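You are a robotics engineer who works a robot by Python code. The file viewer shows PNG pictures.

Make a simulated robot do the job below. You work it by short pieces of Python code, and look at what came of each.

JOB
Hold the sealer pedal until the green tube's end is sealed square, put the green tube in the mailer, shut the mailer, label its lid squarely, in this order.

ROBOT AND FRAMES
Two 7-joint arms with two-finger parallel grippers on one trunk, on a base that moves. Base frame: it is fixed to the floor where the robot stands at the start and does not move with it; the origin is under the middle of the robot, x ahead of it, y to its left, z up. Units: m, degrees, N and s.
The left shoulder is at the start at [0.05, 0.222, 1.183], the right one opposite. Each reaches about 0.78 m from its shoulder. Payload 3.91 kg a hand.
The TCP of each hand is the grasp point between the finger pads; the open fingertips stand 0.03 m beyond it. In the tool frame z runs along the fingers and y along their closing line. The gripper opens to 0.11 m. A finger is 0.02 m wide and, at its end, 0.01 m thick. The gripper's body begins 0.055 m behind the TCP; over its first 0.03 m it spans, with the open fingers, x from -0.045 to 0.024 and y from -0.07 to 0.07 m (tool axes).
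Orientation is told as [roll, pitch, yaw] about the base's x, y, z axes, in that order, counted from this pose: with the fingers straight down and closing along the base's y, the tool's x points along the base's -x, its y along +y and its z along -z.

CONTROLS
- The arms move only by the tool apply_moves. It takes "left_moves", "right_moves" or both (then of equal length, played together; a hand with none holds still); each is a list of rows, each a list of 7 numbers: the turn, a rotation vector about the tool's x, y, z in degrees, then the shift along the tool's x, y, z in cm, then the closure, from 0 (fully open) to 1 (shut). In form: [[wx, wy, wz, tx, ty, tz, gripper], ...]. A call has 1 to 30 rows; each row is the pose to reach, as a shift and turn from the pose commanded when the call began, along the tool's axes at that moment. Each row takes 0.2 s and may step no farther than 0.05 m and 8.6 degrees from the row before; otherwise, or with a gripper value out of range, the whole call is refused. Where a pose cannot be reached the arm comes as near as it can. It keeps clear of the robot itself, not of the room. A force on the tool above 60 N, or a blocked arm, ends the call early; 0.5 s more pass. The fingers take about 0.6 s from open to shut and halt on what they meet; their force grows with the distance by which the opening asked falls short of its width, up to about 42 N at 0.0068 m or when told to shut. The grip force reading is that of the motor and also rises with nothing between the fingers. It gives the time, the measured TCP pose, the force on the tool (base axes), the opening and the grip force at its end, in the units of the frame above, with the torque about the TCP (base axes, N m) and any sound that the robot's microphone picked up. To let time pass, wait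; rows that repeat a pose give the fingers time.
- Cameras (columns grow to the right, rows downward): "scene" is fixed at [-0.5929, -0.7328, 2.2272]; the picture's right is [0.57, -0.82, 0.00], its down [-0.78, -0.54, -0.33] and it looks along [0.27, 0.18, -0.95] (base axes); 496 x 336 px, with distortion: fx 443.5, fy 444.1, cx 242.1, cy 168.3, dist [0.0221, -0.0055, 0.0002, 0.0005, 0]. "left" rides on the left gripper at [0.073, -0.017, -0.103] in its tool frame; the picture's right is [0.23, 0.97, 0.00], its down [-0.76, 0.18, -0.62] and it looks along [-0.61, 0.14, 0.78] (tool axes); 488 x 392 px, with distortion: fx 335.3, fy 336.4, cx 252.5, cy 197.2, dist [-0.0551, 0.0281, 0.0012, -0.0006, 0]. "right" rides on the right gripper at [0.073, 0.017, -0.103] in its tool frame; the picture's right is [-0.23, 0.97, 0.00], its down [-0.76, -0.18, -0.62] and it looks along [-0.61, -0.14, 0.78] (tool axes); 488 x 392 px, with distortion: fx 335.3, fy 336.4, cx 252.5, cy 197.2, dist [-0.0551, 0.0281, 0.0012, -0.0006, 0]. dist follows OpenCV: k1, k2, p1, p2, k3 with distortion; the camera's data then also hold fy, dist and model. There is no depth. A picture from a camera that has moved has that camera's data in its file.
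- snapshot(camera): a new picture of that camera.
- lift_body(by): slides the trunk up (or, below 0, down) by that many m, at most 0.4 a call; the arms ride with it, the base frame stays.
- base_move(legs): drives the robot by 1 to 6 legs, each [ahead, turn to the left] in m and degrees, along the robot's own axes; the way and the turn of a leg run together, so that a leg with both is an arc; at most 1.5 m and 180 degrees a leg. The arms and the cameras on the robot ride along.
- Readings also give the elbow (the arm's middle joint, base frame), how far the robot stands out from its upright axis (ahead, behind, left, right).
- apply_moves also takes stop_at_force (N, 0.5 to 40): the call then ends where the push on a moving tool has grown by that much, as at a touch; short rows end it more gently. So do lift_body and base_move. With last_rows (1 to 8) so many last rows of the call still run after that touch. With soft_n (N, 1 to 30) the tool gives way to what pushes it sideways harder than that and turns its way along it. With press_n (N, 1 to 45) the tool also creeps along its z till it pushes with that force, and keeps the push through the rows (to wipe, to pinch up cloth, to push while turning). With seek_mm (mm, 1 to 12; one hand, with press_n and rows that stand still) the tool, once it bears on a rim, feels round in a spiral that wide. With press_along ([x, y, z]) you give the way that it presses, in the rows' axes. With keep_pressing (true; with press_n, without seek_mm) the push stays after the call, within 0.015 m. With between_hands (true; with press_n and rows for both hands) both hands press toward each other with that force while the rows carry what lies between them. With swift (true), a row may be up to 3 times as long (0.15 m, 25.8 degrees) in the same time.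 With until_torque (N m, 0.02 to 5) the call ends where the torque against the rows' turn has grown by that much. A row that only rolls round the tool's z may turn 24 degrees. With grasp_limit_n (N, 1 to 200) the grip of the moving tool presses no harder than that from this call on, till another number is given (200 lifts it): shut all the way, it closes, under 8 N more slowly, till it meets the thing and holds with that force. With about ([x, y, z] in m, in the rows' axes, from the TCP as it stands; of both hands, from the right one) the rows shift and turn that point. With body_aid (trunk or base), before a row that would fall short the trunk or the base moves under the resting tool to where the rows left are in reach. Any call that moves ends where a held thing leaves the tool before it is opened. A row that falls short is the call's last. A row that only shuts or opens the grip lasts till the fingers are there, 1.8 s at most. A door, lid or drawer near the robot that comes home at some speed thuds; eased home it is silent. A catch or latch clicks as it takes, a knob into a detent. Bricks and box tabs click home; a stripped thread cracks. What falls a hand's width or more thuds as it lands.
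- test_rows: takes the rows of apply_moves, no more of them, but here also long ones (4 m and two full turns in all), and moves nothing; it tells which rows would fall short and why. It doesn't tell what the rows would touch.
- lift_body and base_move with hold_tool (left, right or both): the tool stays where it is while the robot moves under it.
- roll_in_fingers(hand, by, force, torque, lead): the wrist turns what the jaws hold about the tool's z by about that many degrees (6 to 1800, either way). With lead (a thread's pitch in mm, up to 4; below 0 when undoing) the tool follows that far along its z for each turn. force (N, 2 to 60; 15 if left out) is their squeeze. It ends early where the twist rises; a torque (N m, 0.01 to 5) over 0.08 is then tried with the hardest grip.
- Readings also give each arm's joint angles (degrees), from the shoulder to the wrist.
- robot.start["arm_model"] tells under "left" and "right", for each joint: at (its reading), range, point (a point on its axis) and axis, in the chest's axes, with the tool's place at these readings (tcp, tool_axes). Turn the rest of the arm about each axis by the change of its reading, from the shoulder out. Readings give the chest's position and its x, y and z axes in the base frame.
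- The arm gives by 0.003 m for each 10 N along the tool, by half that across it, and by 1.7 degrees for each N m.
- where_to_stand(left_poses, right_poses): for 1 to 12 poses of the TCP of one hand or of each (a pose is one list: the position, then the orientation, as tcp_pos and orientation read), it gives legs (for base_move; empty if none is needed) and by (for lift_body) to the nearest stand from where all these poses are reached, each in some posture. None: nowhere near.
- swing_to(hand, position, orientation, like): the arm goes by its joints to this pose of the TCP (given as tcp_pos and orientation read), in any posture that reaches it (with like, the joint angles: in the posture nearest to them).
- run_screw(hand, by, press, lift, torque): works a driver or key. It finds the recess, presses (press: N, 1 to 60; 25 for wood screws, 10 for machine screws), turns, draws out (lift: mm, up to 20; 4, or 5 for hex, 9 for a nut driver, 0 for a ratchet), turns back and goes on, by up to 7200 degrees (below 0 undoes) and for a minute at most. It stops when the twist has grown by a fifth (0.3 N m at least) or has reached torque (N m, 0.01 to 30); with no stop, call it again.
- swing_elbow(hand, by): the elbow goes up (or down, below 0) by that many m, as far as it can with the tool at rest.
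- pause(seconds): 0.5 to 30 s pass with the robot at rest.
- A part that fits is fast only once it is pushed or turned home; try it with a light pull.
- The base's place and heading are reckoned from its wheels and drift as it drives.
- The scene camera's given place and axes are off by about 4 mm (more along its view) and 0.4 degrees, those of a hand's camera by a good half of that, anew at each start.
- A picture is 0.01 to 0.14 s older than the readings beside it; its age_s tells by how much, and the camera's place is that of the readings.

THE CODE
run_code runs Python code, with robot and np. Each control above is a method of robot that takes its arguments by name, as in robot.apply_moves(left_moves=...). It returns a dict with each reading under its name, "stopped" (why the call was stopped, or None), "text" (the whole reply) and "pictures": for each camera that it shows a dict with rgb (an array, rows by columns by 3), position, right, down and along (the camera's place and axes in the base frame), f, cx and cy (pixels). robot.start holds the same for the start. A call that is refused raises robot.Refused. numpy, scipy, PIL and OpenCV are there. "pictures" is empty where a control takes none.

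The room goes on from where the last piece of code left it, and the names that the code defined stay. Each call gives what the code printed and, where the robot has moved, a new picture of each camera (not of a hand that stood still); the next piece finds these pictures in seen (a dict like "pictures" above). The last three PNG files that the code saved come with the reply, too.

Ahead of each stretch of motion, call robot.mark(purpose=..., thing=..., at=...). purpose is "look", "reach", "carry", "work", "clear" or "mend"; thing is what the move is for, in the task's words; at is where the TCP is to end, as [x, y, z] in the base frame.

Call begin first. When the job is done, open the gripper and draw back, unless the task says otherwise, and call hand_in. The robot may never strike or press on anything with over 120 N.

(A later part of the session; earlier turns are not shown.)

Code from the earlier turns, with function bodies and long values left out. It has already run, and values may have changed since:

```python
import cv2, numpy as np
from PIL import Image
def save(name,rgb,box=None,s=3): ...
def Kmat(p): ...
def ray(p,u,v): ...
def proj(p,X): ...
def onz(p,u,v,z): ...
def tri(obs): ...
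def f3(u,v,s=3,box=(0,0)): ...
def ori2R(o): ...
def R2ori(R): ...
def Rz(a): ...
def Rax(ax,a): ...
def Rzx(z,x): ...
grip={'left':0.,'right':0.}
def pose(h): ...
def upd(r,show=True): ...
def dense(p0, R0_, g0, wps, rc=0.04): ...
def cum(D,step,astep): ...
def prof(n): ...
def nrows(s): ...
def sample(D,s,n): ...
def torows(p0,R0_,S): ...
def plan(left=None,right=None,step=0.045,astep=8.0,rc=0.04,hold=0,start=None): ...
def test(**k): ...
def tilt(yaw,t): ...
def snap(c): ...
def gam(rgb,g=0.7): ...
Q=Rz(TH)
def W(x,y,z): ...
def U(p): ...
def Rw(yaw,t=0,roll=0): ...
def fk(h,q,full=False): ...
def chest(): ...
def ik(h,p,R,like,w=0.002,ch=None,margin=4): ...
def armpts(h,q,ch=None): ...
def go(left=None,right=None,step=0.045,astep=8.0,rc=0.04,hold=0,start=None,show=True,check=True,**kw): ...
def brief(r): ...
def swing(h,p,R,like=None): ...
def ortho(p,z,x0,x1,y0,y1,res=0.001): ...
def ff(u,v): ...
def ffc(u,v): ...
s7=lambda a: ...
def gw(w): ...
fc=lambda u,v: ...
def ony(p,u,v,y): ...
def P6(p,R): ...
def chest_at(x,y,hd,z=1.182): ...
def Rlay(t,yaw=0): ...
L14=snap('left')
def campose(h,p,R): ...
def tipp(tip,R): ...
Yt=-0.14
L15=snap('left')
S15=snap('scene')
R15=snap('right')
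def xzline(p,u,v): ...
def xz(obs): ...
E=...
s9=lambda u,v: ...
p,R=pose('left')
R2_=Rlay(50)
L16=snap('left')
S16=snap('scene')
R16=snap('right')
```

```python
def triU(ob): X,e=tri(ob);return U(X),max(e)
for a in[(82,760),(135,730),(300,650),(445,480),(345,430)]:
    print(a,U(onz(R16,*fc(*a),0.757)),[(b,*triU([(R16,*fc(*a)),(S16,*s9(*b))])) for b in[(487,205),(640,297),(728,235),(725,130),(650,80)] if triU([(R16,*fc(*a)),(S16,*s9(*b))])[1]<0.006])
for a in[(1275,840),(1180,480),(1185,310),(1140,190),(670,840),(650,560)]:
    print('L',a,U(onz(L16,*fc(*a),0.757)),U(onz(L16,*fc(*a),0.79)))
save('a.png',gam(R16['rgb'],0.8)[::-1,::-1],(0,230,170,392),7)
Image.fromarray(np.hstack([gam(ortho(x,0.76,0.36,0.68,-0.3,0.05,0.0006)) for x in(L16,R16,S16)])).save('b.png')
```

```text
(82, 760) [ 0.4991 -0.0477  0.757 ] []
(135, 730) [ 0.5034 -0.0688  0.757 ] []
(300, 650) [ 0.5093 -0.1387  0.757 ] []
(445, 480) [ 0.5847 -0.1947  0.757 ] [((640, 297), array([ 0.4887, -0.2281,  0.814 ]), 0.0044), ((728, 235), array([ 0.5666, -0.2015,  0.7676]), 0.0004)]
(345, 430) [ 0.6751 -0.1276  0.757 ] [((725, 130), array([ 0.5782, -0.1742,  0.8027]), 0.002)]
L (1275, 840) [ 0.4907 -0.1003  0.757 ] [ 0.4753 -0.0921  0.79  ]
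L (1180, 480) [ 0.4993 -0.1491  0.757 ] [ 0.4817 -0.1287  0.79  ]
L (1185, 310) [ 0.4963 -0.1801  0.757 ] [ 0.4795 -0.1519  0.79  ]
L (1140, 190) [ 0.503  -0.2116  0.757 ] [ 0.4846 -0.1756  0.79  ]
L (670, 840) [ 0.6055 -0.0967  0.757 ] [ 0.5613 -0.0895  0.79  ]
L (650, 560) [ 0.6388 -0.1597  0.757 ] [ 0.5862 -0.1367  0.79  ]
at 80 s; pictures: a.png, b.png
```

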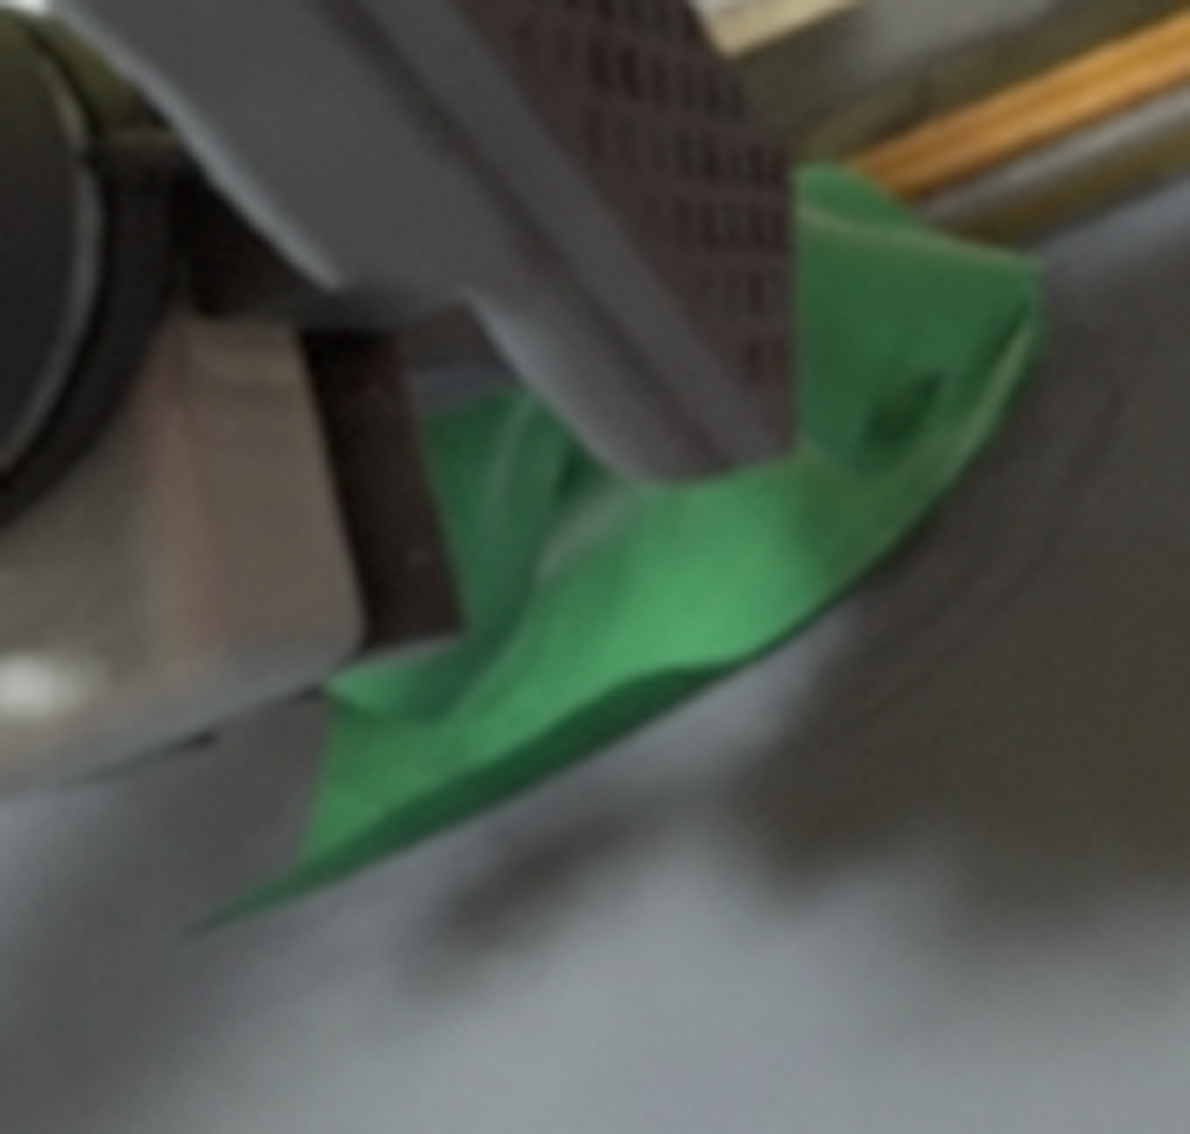

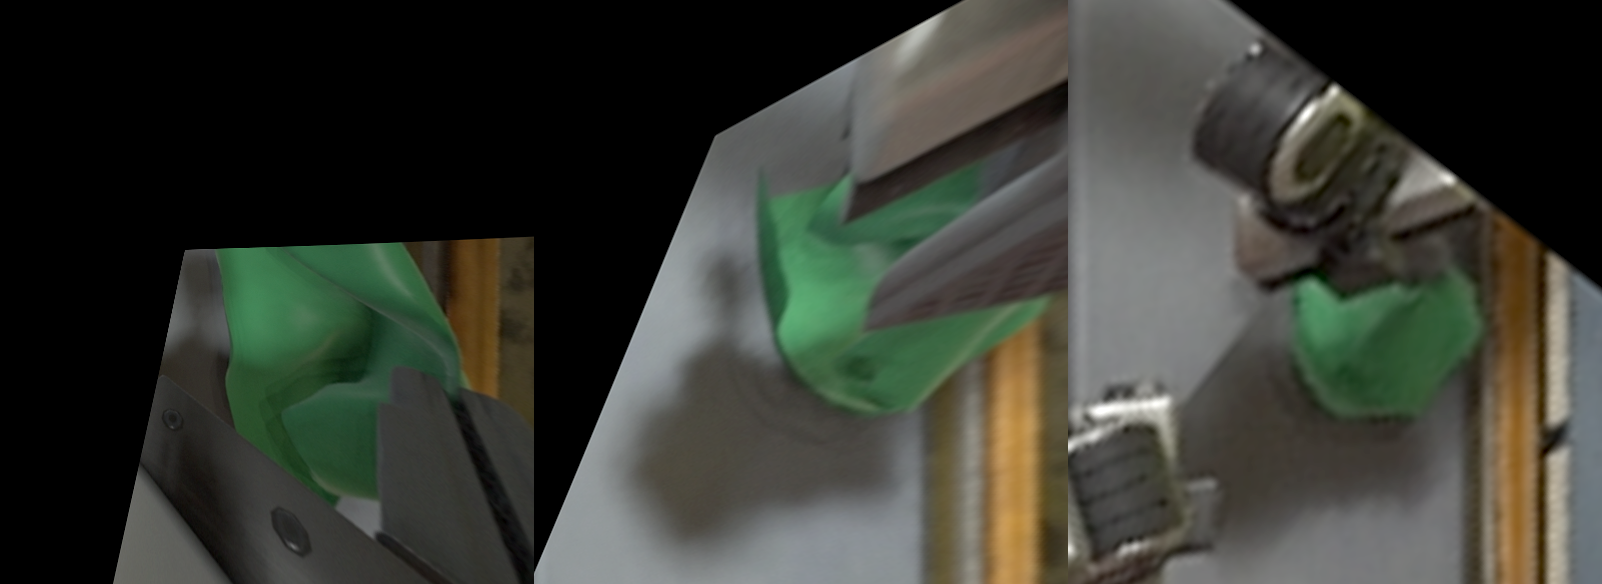

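```python
robot.mark(purpose="mend",thing="green tube",at=W(0.46,-0.13,0.90).tolist())
p,R=pose('left')
o=plan(left=[(W(0.47,-0.135,0.89),Rlay(35),gw(0.05))],step=0.02,astep=4)['left_moves']
rows=[[0,0,0,0,0,0,gw(0.04)],[0,0,0,0,0,0,gw(0.05)]]+[x[:6]+[gw(0.05)] for x in o]
r=upd(robot.apply_moves(left_moves=rows),False);grip['left']=gw(0.05);brief(r)
L17=snap('left');S17=snap('scene');R17=snap('right')
save('a.png',gam(L17['rgb'])[::-1,::-1],(0,110,488,392),3)
save('b.png',gam(R17['rgb'])[::-1,::-1],(0,110,488,392),3)
Image.fromarray(np.hstack([gam(ortho(x,0.758,0.34,0.68,-0.3,0.05,0.0007)) for x in(L17,R17,S17)])).save('c.png')
```

```text
t 81.9 stopped: None
left U [ 0.467  -0.1346  0.8894] ori [ 35.3  -0.2 -90.1] F [-1.  -0.1 -0.4] w 0.0494 g 0.1 q [94.8, 21.1, -122.2, 104.3, -125.0, 79.1, -141.0]
right U [ 0.3095 -0.346   0.9285] ori [ 17.7 -27.8  -5.8] F [-0.4 -1.2 -0.7] w 0.1087 g 0.1 q [82.6, 52.3, -98.1, 107.1, -93.2, 45.7, -159.7]
at 82 s; pictures: scene, left, a.png, b.png, c.png
```

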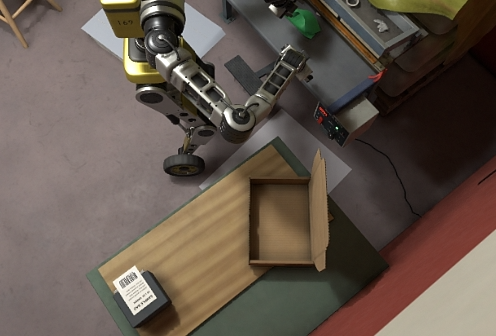

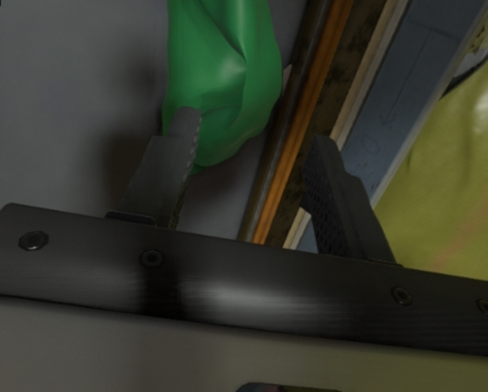

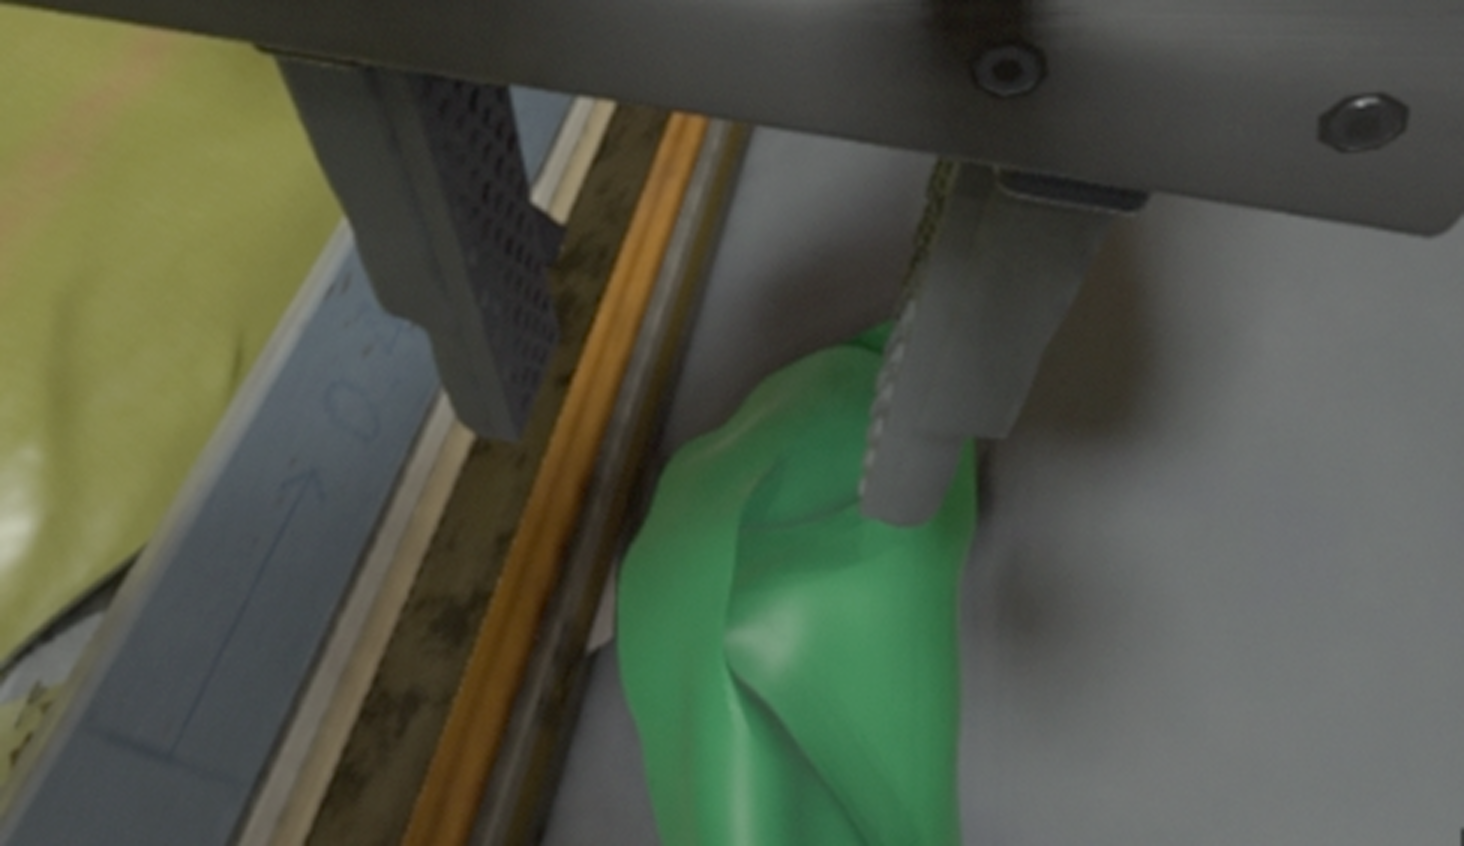

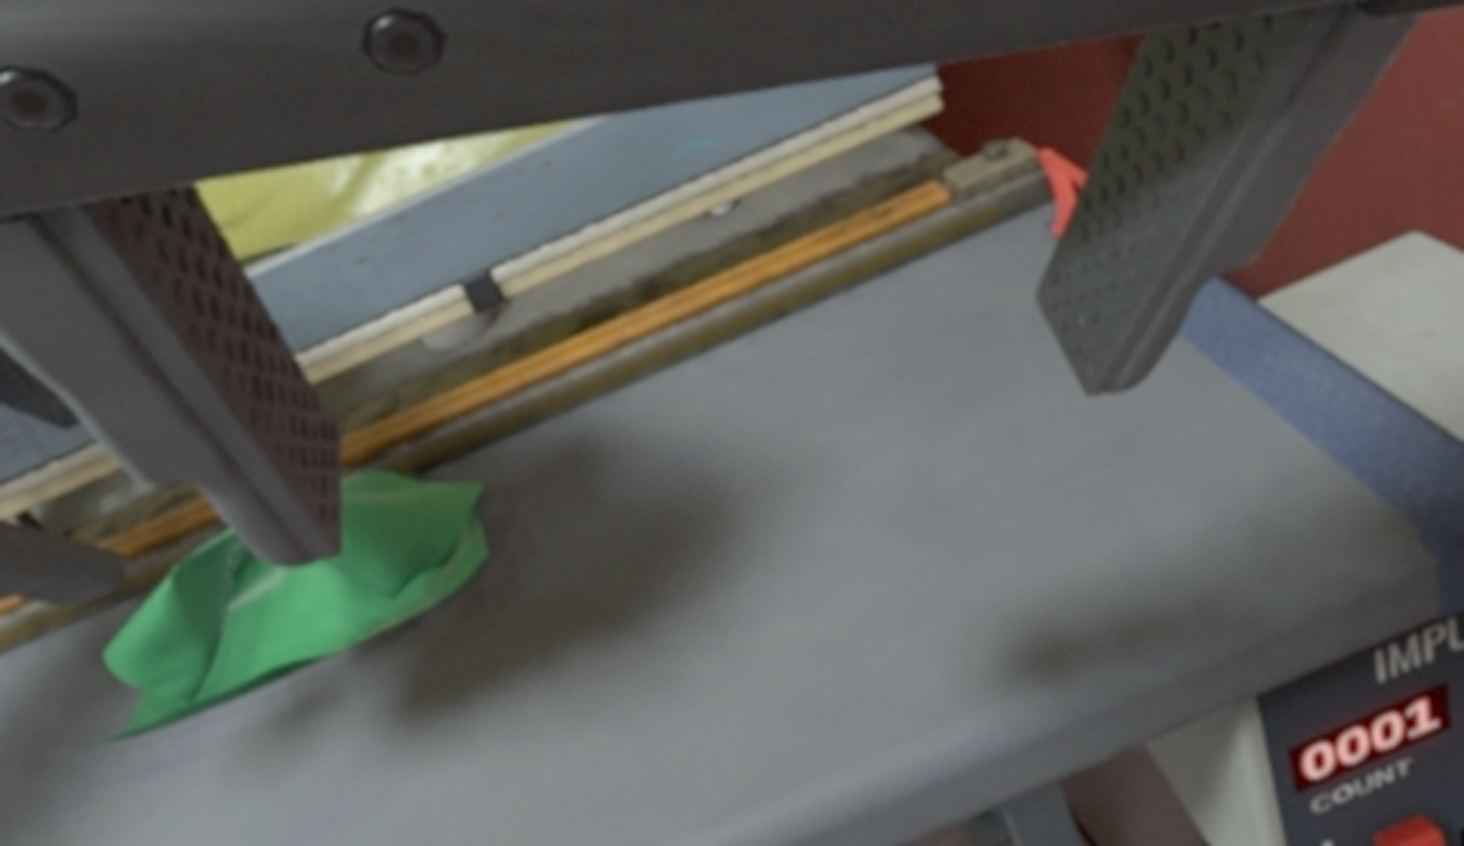

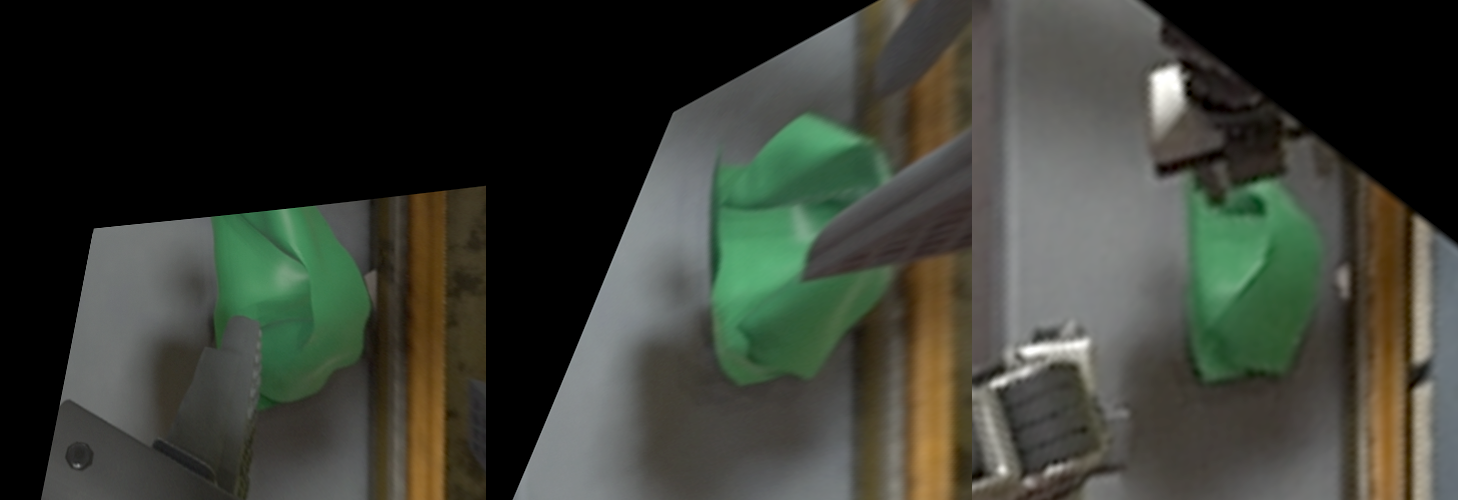

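```python
def zoom(name,p,box,s,flip=True,g=0.8,con=True):
    im=p['rgb'][::-1,::-1] if flip else p['rgb']
    im=im[box[1]:box[3],box[0]:box[2]].astype(np.float32)
    im=cv2.resize(im,None,fx=s,fy=s,interpolation=cv2.INTER_CUBIC)
    if con:
        lo,hi=np.percentile(im,1),np.percentile(im,99.7);im=np.clip((im-lo)/(hi-lo),0,1)**g*255
    Image.fromarray(np.clip(im,0,255).astype(np.uint8)).save(name)
zoom('a.png',R17,(20,250,180,375),9)
zoom('b.png',L17,(180,200,350,392),6)
zoom('c.png',S17,(275,0,335,50),20,False)
```

```text
at 82 s; pictures: a.png, b.png, c.png
```

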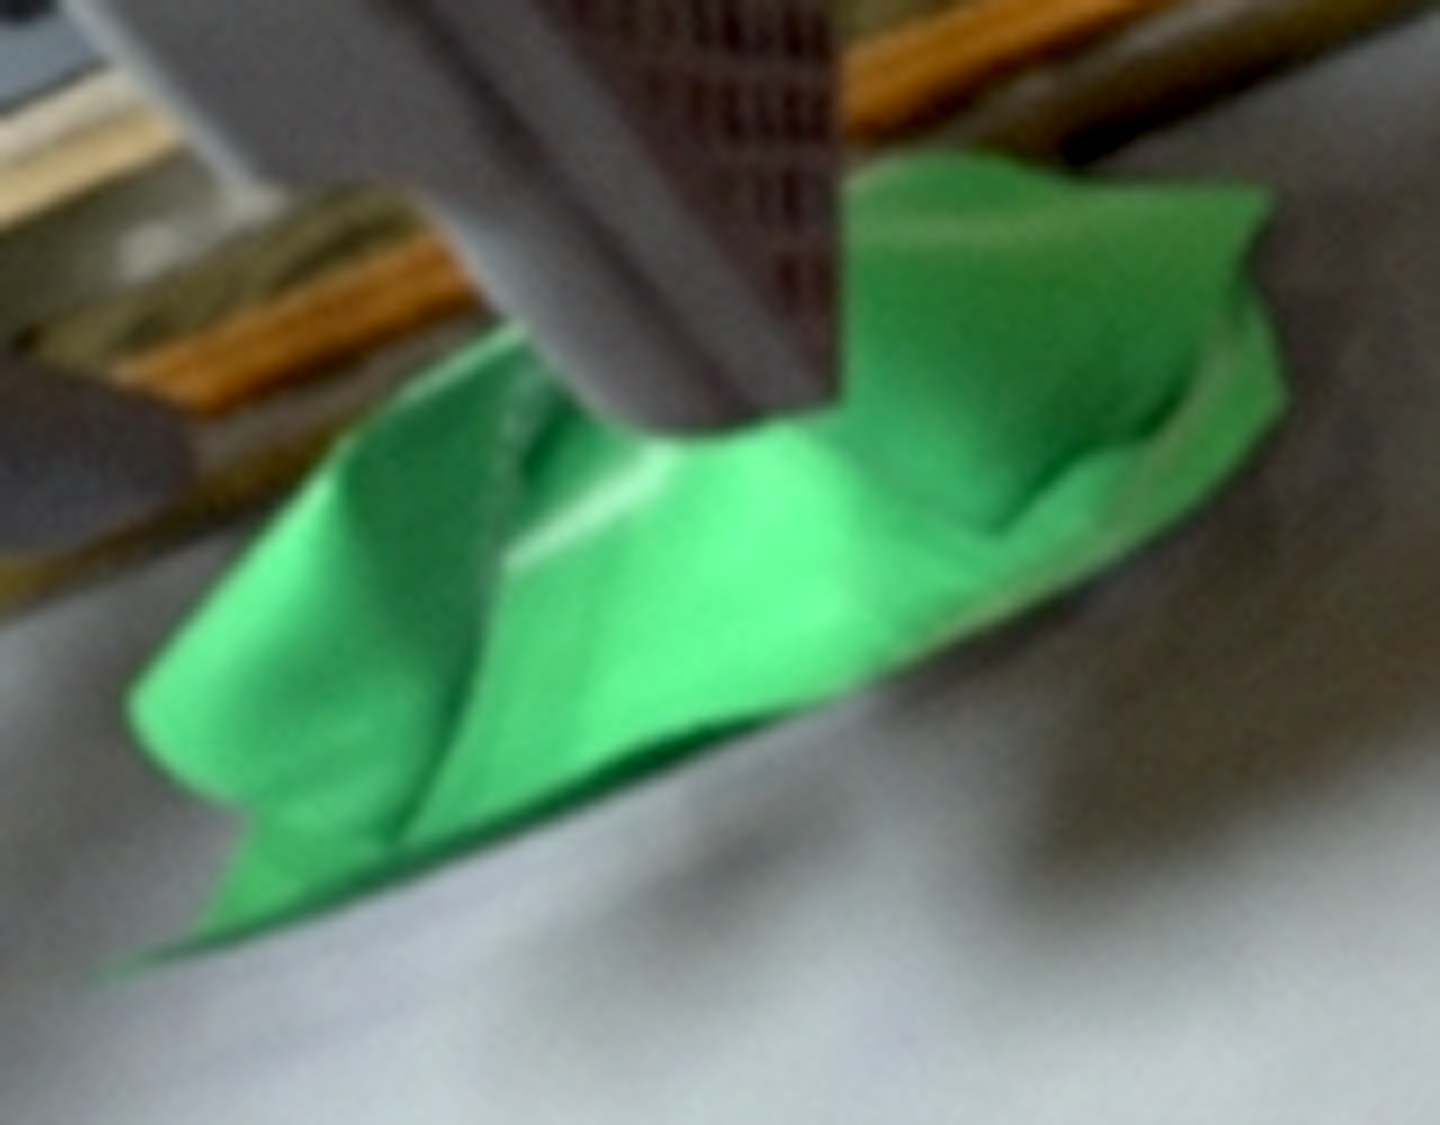

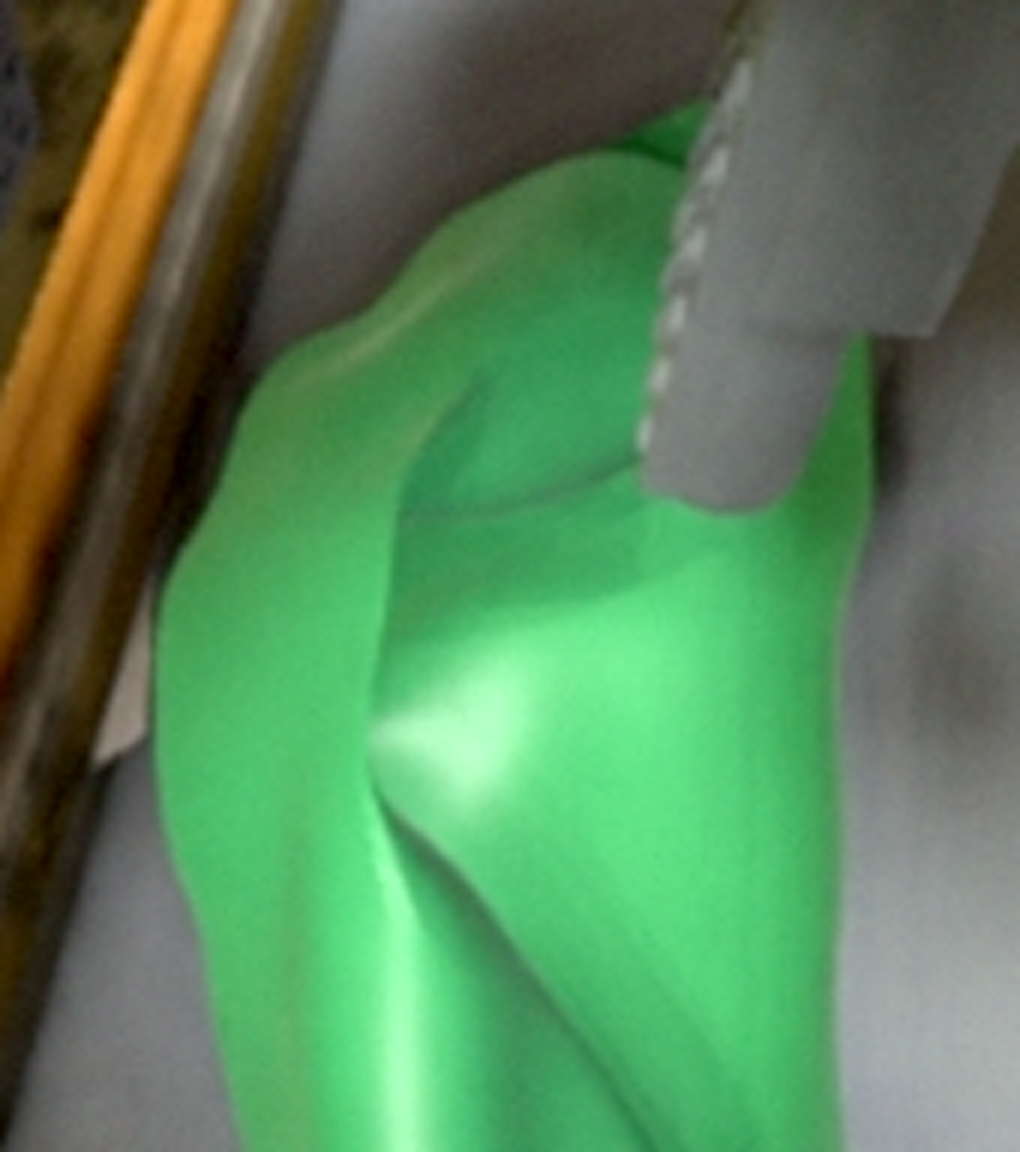

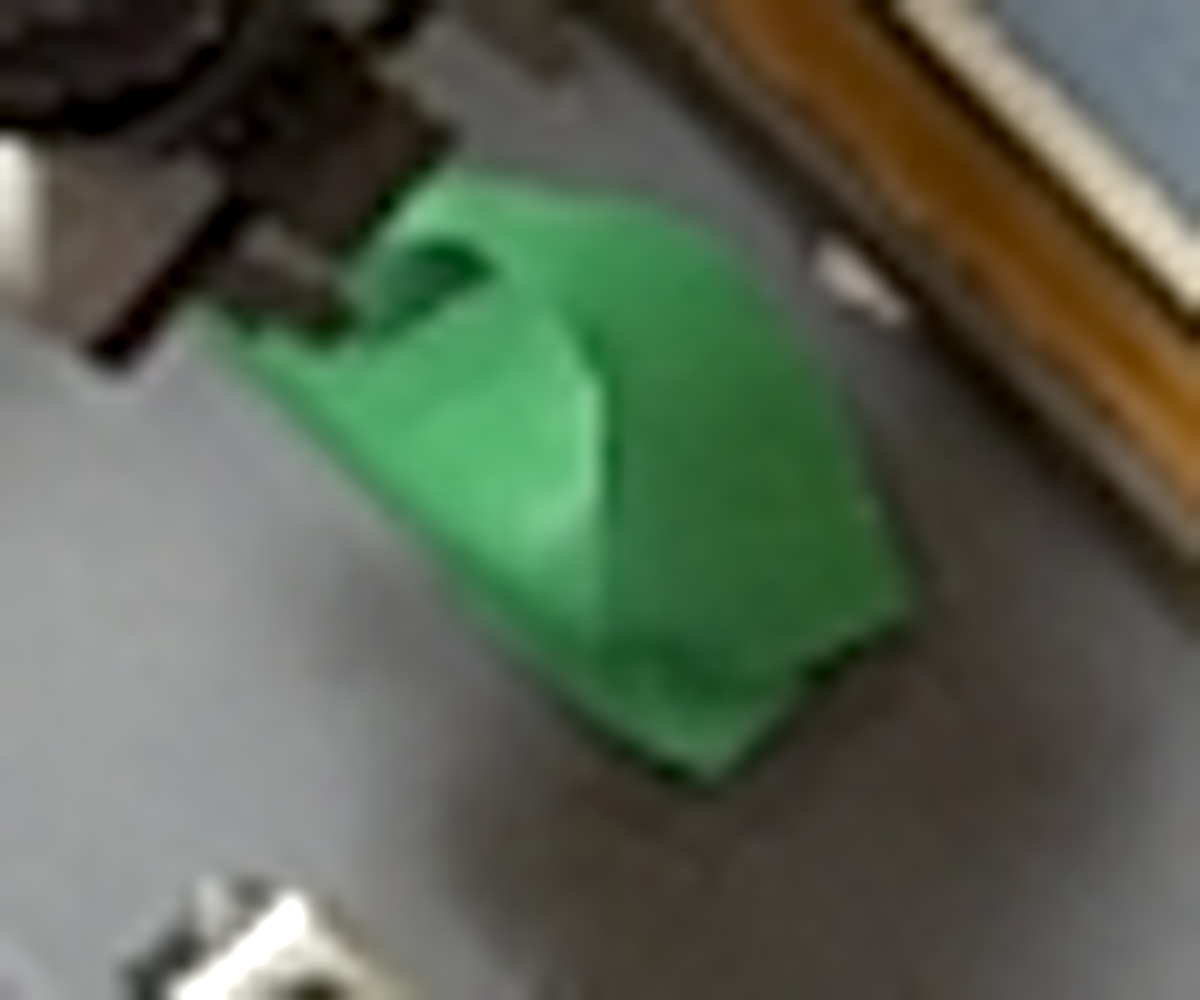

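```python
robot.mark(purpose="mend",thing="green tube",at=W(0.51,-0.14,0.786).tolist())
r=go(left=[(W(0.465,-0.13,0.90),Rw(-45,10),gw(0.05)),(W(0.505,-0.135,0.865),Rw(0,0),gw(0.05))],step=0.02,astep=8)
L18=snap('left');S18=snap('scene');R18=snap('right')
zoom('a.png',L18,(0,110,488,392),3)
Image.fromarray(np.hstack([gam(ortho(x,0.758,0.40,0.68,-0.28,0.0,0.0005)) for x in(L18,R18,S18)])).save('c.png')
```

```text
t 85.5 stopped: None
left U [ 0.5075 -0.1346  0.8646] ori [0.  0.  0.2] F [ 0.4  0.3 -0.5] w 0.0494 g 0.2 q [82.5, 29.5, -102.3, 78.1, -93.3, 73.1, -95.4]
right U [ 0.3095 -0.346   0.9285] ori [ 17.7 -27.8  -5.8] F [-0.7  0.4  0.1] w 0.1087 g 0.0 q [82.6, 52.3, -98.1, 107.1, -93.2, 45.7, -159.7]
at 85 s; pictures: scene, left, a.png, c.png
```

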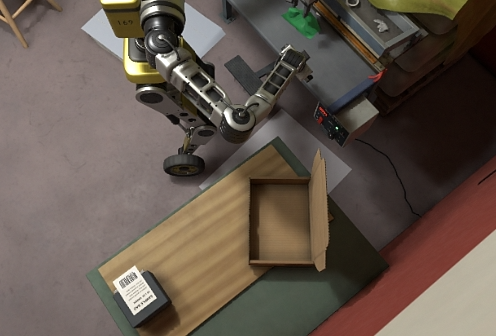

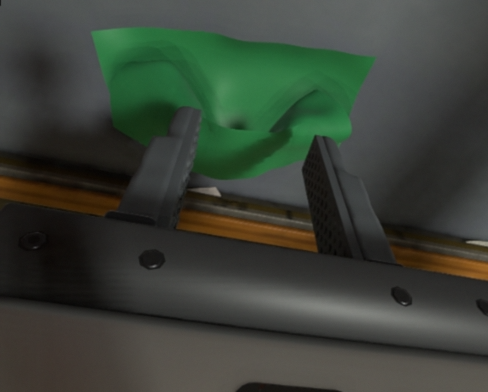

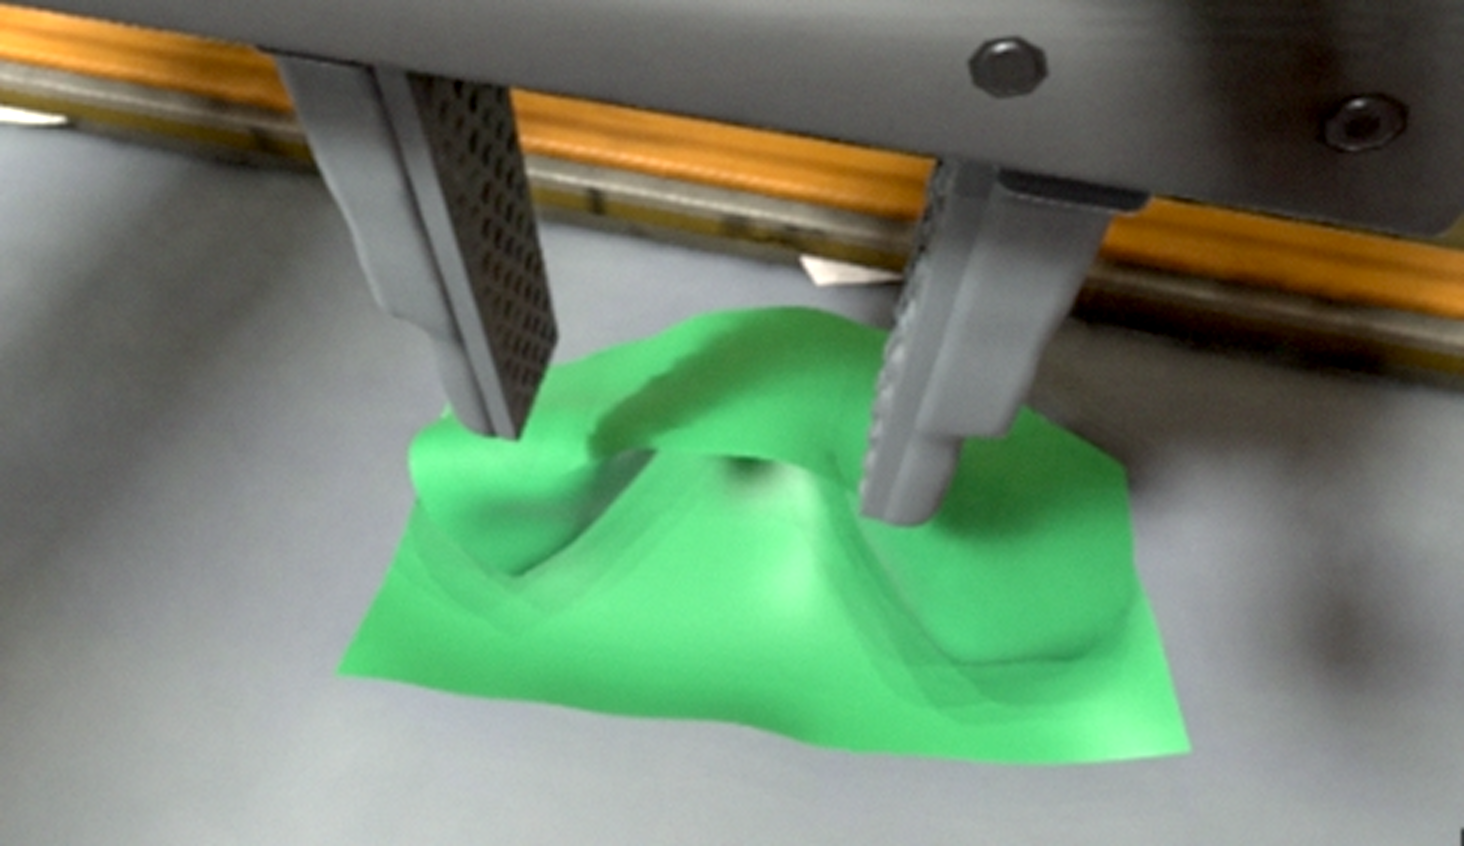

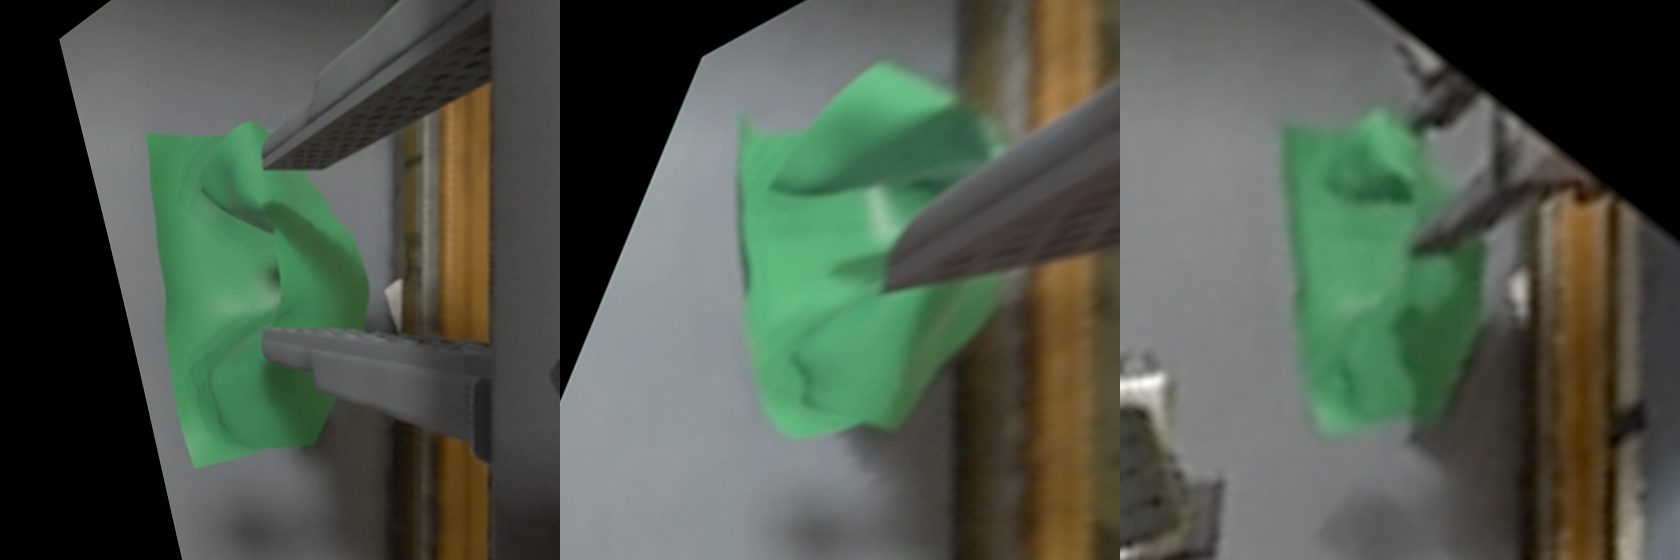

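```python
z9=lambda u,v:(487-((u+.5)/9-.5+20),391-((v+.5)/9-.5+250))
print(triU([(L18,*fc(340,672)),(R18,*z9(100,975))]),triU([(L18,*fc(1190,750)),(R18,*z9(1285,400))]),triU([(L18,*fc(1127,470)),(R18,*z9(1268,188))]))
print('tape',triU([(L18,*fc(815,285)),(L14,*fc(952,346))]),triU([(L18,*fc(800,257)),(L14,*fc(945,330))]))
E['apron/face'].append((L18,*fc(700,245)));E['face top'].append((L18,*fc(700,215)));E['orange front'].append((L18,*fc(700,182)))
for n in('apron/face','face top','orange front'):print(n,*xz(E[n]))
for z in(0.757,0.767):print([U(onz(L18,*fc(*a),z)) for a in[(340,672),(750,725),(1190,750),(515,575),(960,665),(750,458)]])
```

```text
(array([ 0.4702, -0.0794,  0.782 ]), 0.0028) (array([ 0.4929, -0.2284,  0.7747]), 0.0011) (array([ 0.5505, -0.2203,  0.7681]), 0.0008)
tape (array([ 0.5658, -0.1453,  0.791 ]), 0.0009) (array([ 0.5876, -0.1394,  0.7723]), 0.001)
apron/face [0.5977 0.7569] [0.0001, 0.001, 0.0002, 0.0009]
face top [0.6032 0.7637] [0.0001, 0.0003, 0.0006, 0.0002]
orange front [0.611  0.7697] [0.0009, 0.0022, 0.0041, 0.001]
[array([ 0.4734, -0.0667,  0.757 ]), array([ 0.4831, -0.1498,  0.757 ]), array([ 0.4976, -0.2344,  0.757 ]), array([ 0.5011, -0.0946,  0.757 ]), array([ 0.504 , -0.1892,  0.757 ]), array([ 0.54  , -0.1381,  0.757 ])]
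[array([ 0.4715, -0.0708,  0.767 ]), array([ 0.4807, -0.15  ,  0.767 ]), array([ 0.4945, -0.2305,  0.767 ]), array([ 0.4979, -0.0974,  0.767 ]), array([ 0.5006, -0.1874,  0.767 ]), array([ 0.5349, -0.1388,  0.767 ])]
at 85 s; pictures: none, as the robot has not moved
```

```python
Rp=Rw(-81.5,0)
robot.mark(purpose="mend",thing="green tube",at=W(0.486,-0.151,0.789).tolist())
r=go(left=[(W(0.487,-0.150,0.84),Rw(-75,0),gw(0.042)),(W(0.486,-0.151,0.796),Rp,gw(0.042))],step=0.015,astep=8,rc=0.02)
L19=snap('left');S19=snap('scene');R19=snap('right')
zoom('a.png',L19,(0,110,488,392),3)
zoom('b.png',R19,(0,230,180,392),6)
```

```text
Traceback (most recent call last):
  File "code46", line 4, in <module>
    r=go(left=[(W(0.487,-0.150,0.84),Rw(-75,0),gw(0.042)),(W(0.486,-0.151,0.796),Rp,gw(0.042))],step=0.015,astep=8,rc=0.02)
  File "code11", line 6, in go
    if 'fall short' in t['text']: raise RuntimeError(t['text'])
                                  ^^^^^^^^^^^^^^^^^^^^^^^^^^^^^
RuntimeError: left hand would fall short: row 13, 14 (row 13: joint 7 at its end (1 is at the shoulder); short by 0.011 m and 2.0 degrees; another posture of the arm reaches the last pose; with body_aid the robot looks for a place from which the rows are in reach)
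at 85 s; pictures: scene
```

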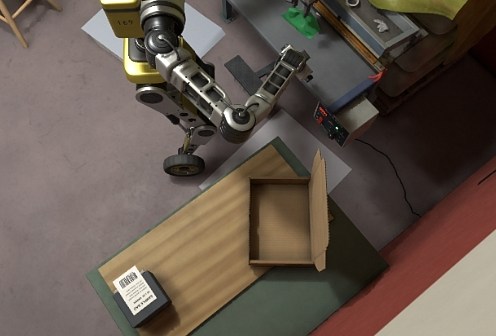

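```python
def Rlay2(t,yaw=0): return Q@Rz(yaw)@Rax([0,1,0],-t)@ori2R([0,0,90])
Rp=Rlay2(5,8.5)
robot.mark(purpose="mend",thing="green tube",at=W(0.484,-0.151,0.789).tolist())
r=go(left=[(W(0.486,-0.150,0.84),Rlay2(4,0),gw(0.042)),(tipp((0.487,-0.151,0.768),Rp),Rp,gw(0.042))],step=0.015,astep=8,rc=0.02)
L19=snap('left');S19=snap('scene');R19=snap('right')
zoom('a.png',L19,(0,110,488,392),3)
zoom('b.png',R19,(0,230,180,392),6)
```

```text
t 89.1 stopped: None
left U [ 0.4836 -0.1525  0.797 ] ori [-4.7 -0.2 98.3] F [-0.4  0.8  0. ] w 0.042 g 0.1 q [74.0, 23.0, -102.9, 73.9, -104.7, 68.6, 9.3]
right U [ 0.3095 -0.346   0.9285] ori [ 17.7 -27.8  -5.8] F [-0.3 -0.1  0. ] w 0.1087 g 0.2 q [82.6, 52.2, -98.1, 107.1, -93.2, 45.6, -159.7]
at 89 s; pictures: scene, left, a.png, b.png
```

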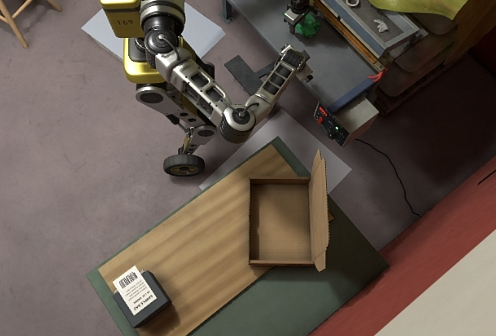

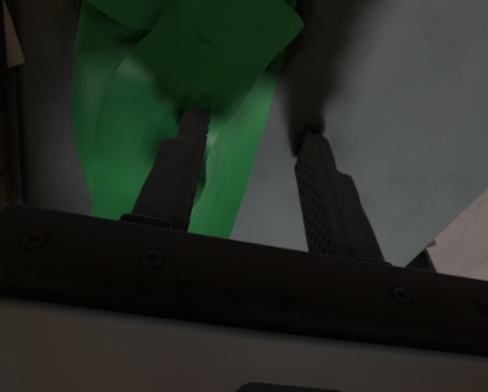

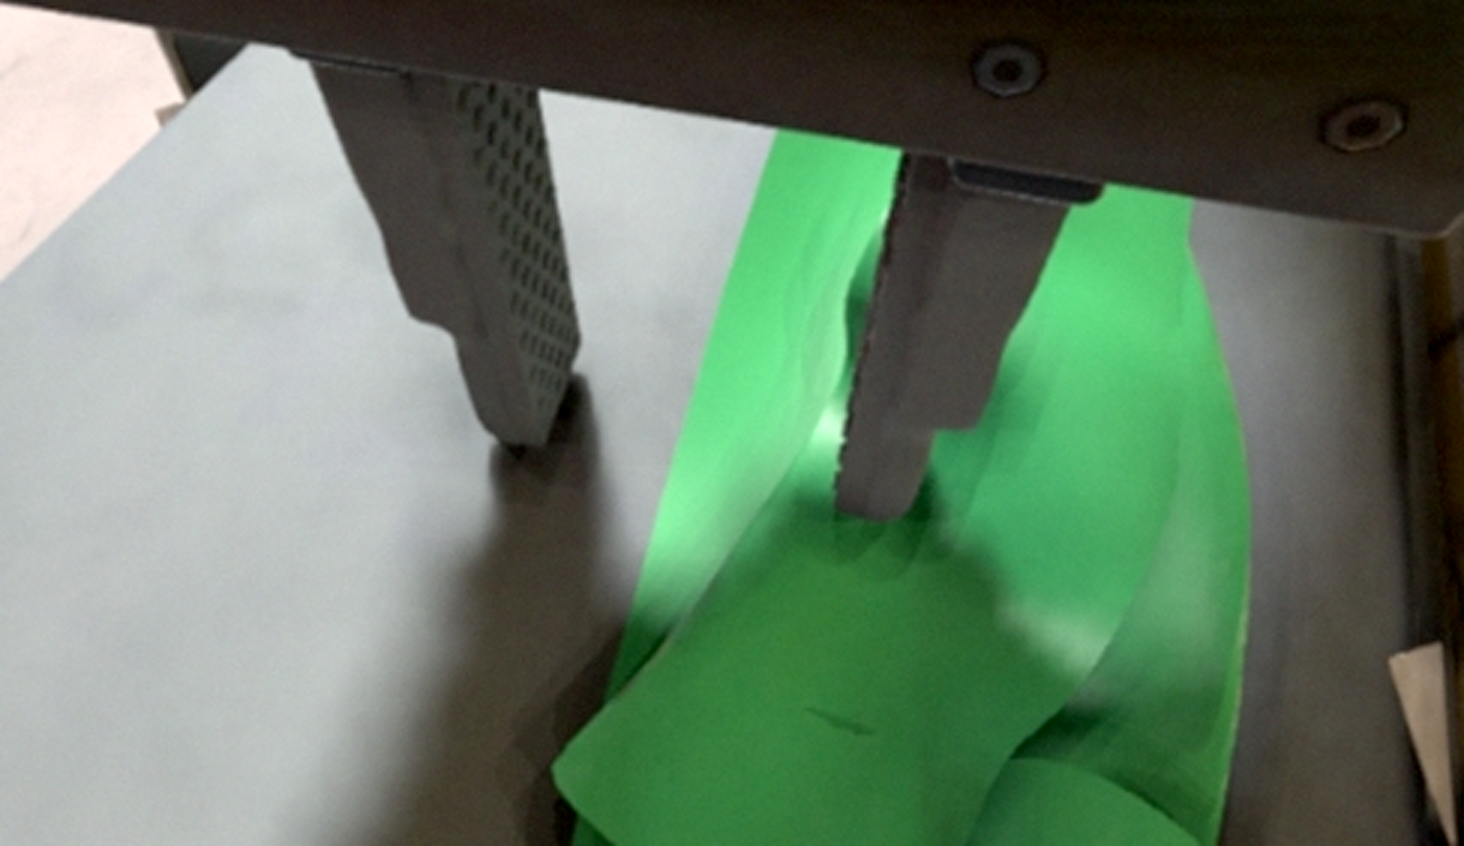

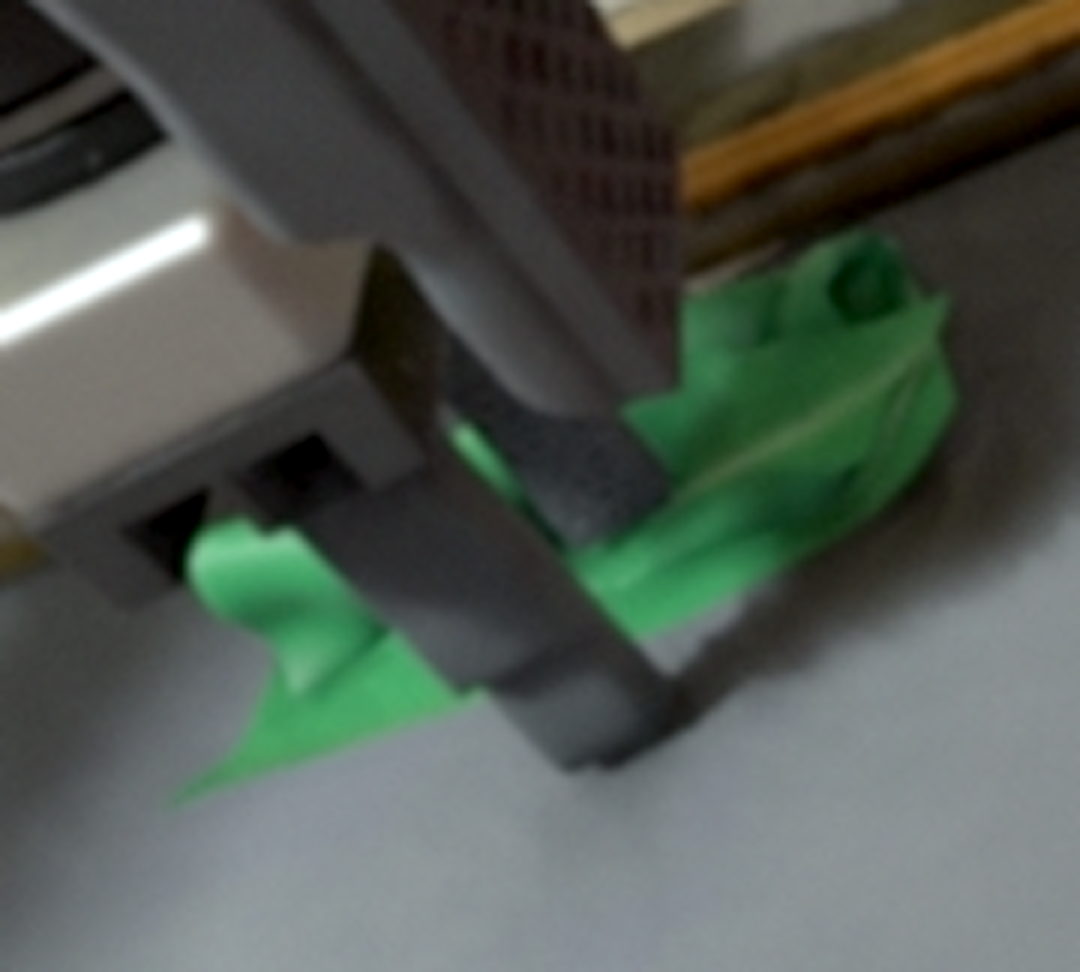

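```python
robot.mark(purpose="mend",thing="green tube",at=W(0.495,-0.151,0.84).tolist())
r=go(left=[(W(0.495,-0.151,0.84),Rp,gw(0.03))],step=0.015,astep=8,rc=0.02)
L20=snap('left');S20=snap('scene');R20=snap('right')
zoom('a.png',L20,(0,110,488,392),3)
zoom('b.png',R20,(0,230,180,392),6)
```

```text
t 90.2 stopped: None
left U [ 0.4949 -0.1509  0.8427] ori [-5.   0.1 98.5] F [-0.3 -0.1 -0.2] w 0.0302 g 0.1 q [78.5, 25.9, -100.9, 78.2, -102.4, 73.0, 9.0]
right U [ 0.3094 -0.346   0.9285] ori [ 17.7 -27.8  -5.8] F [0.5 0.4 0.6] w 0.1087 g 0.0 q [82.5, 52.2, -98.1, 107.1, -93.2, 45.6, -159.7]
at 90 s; pictures: scene, left, a.png, b.png
```

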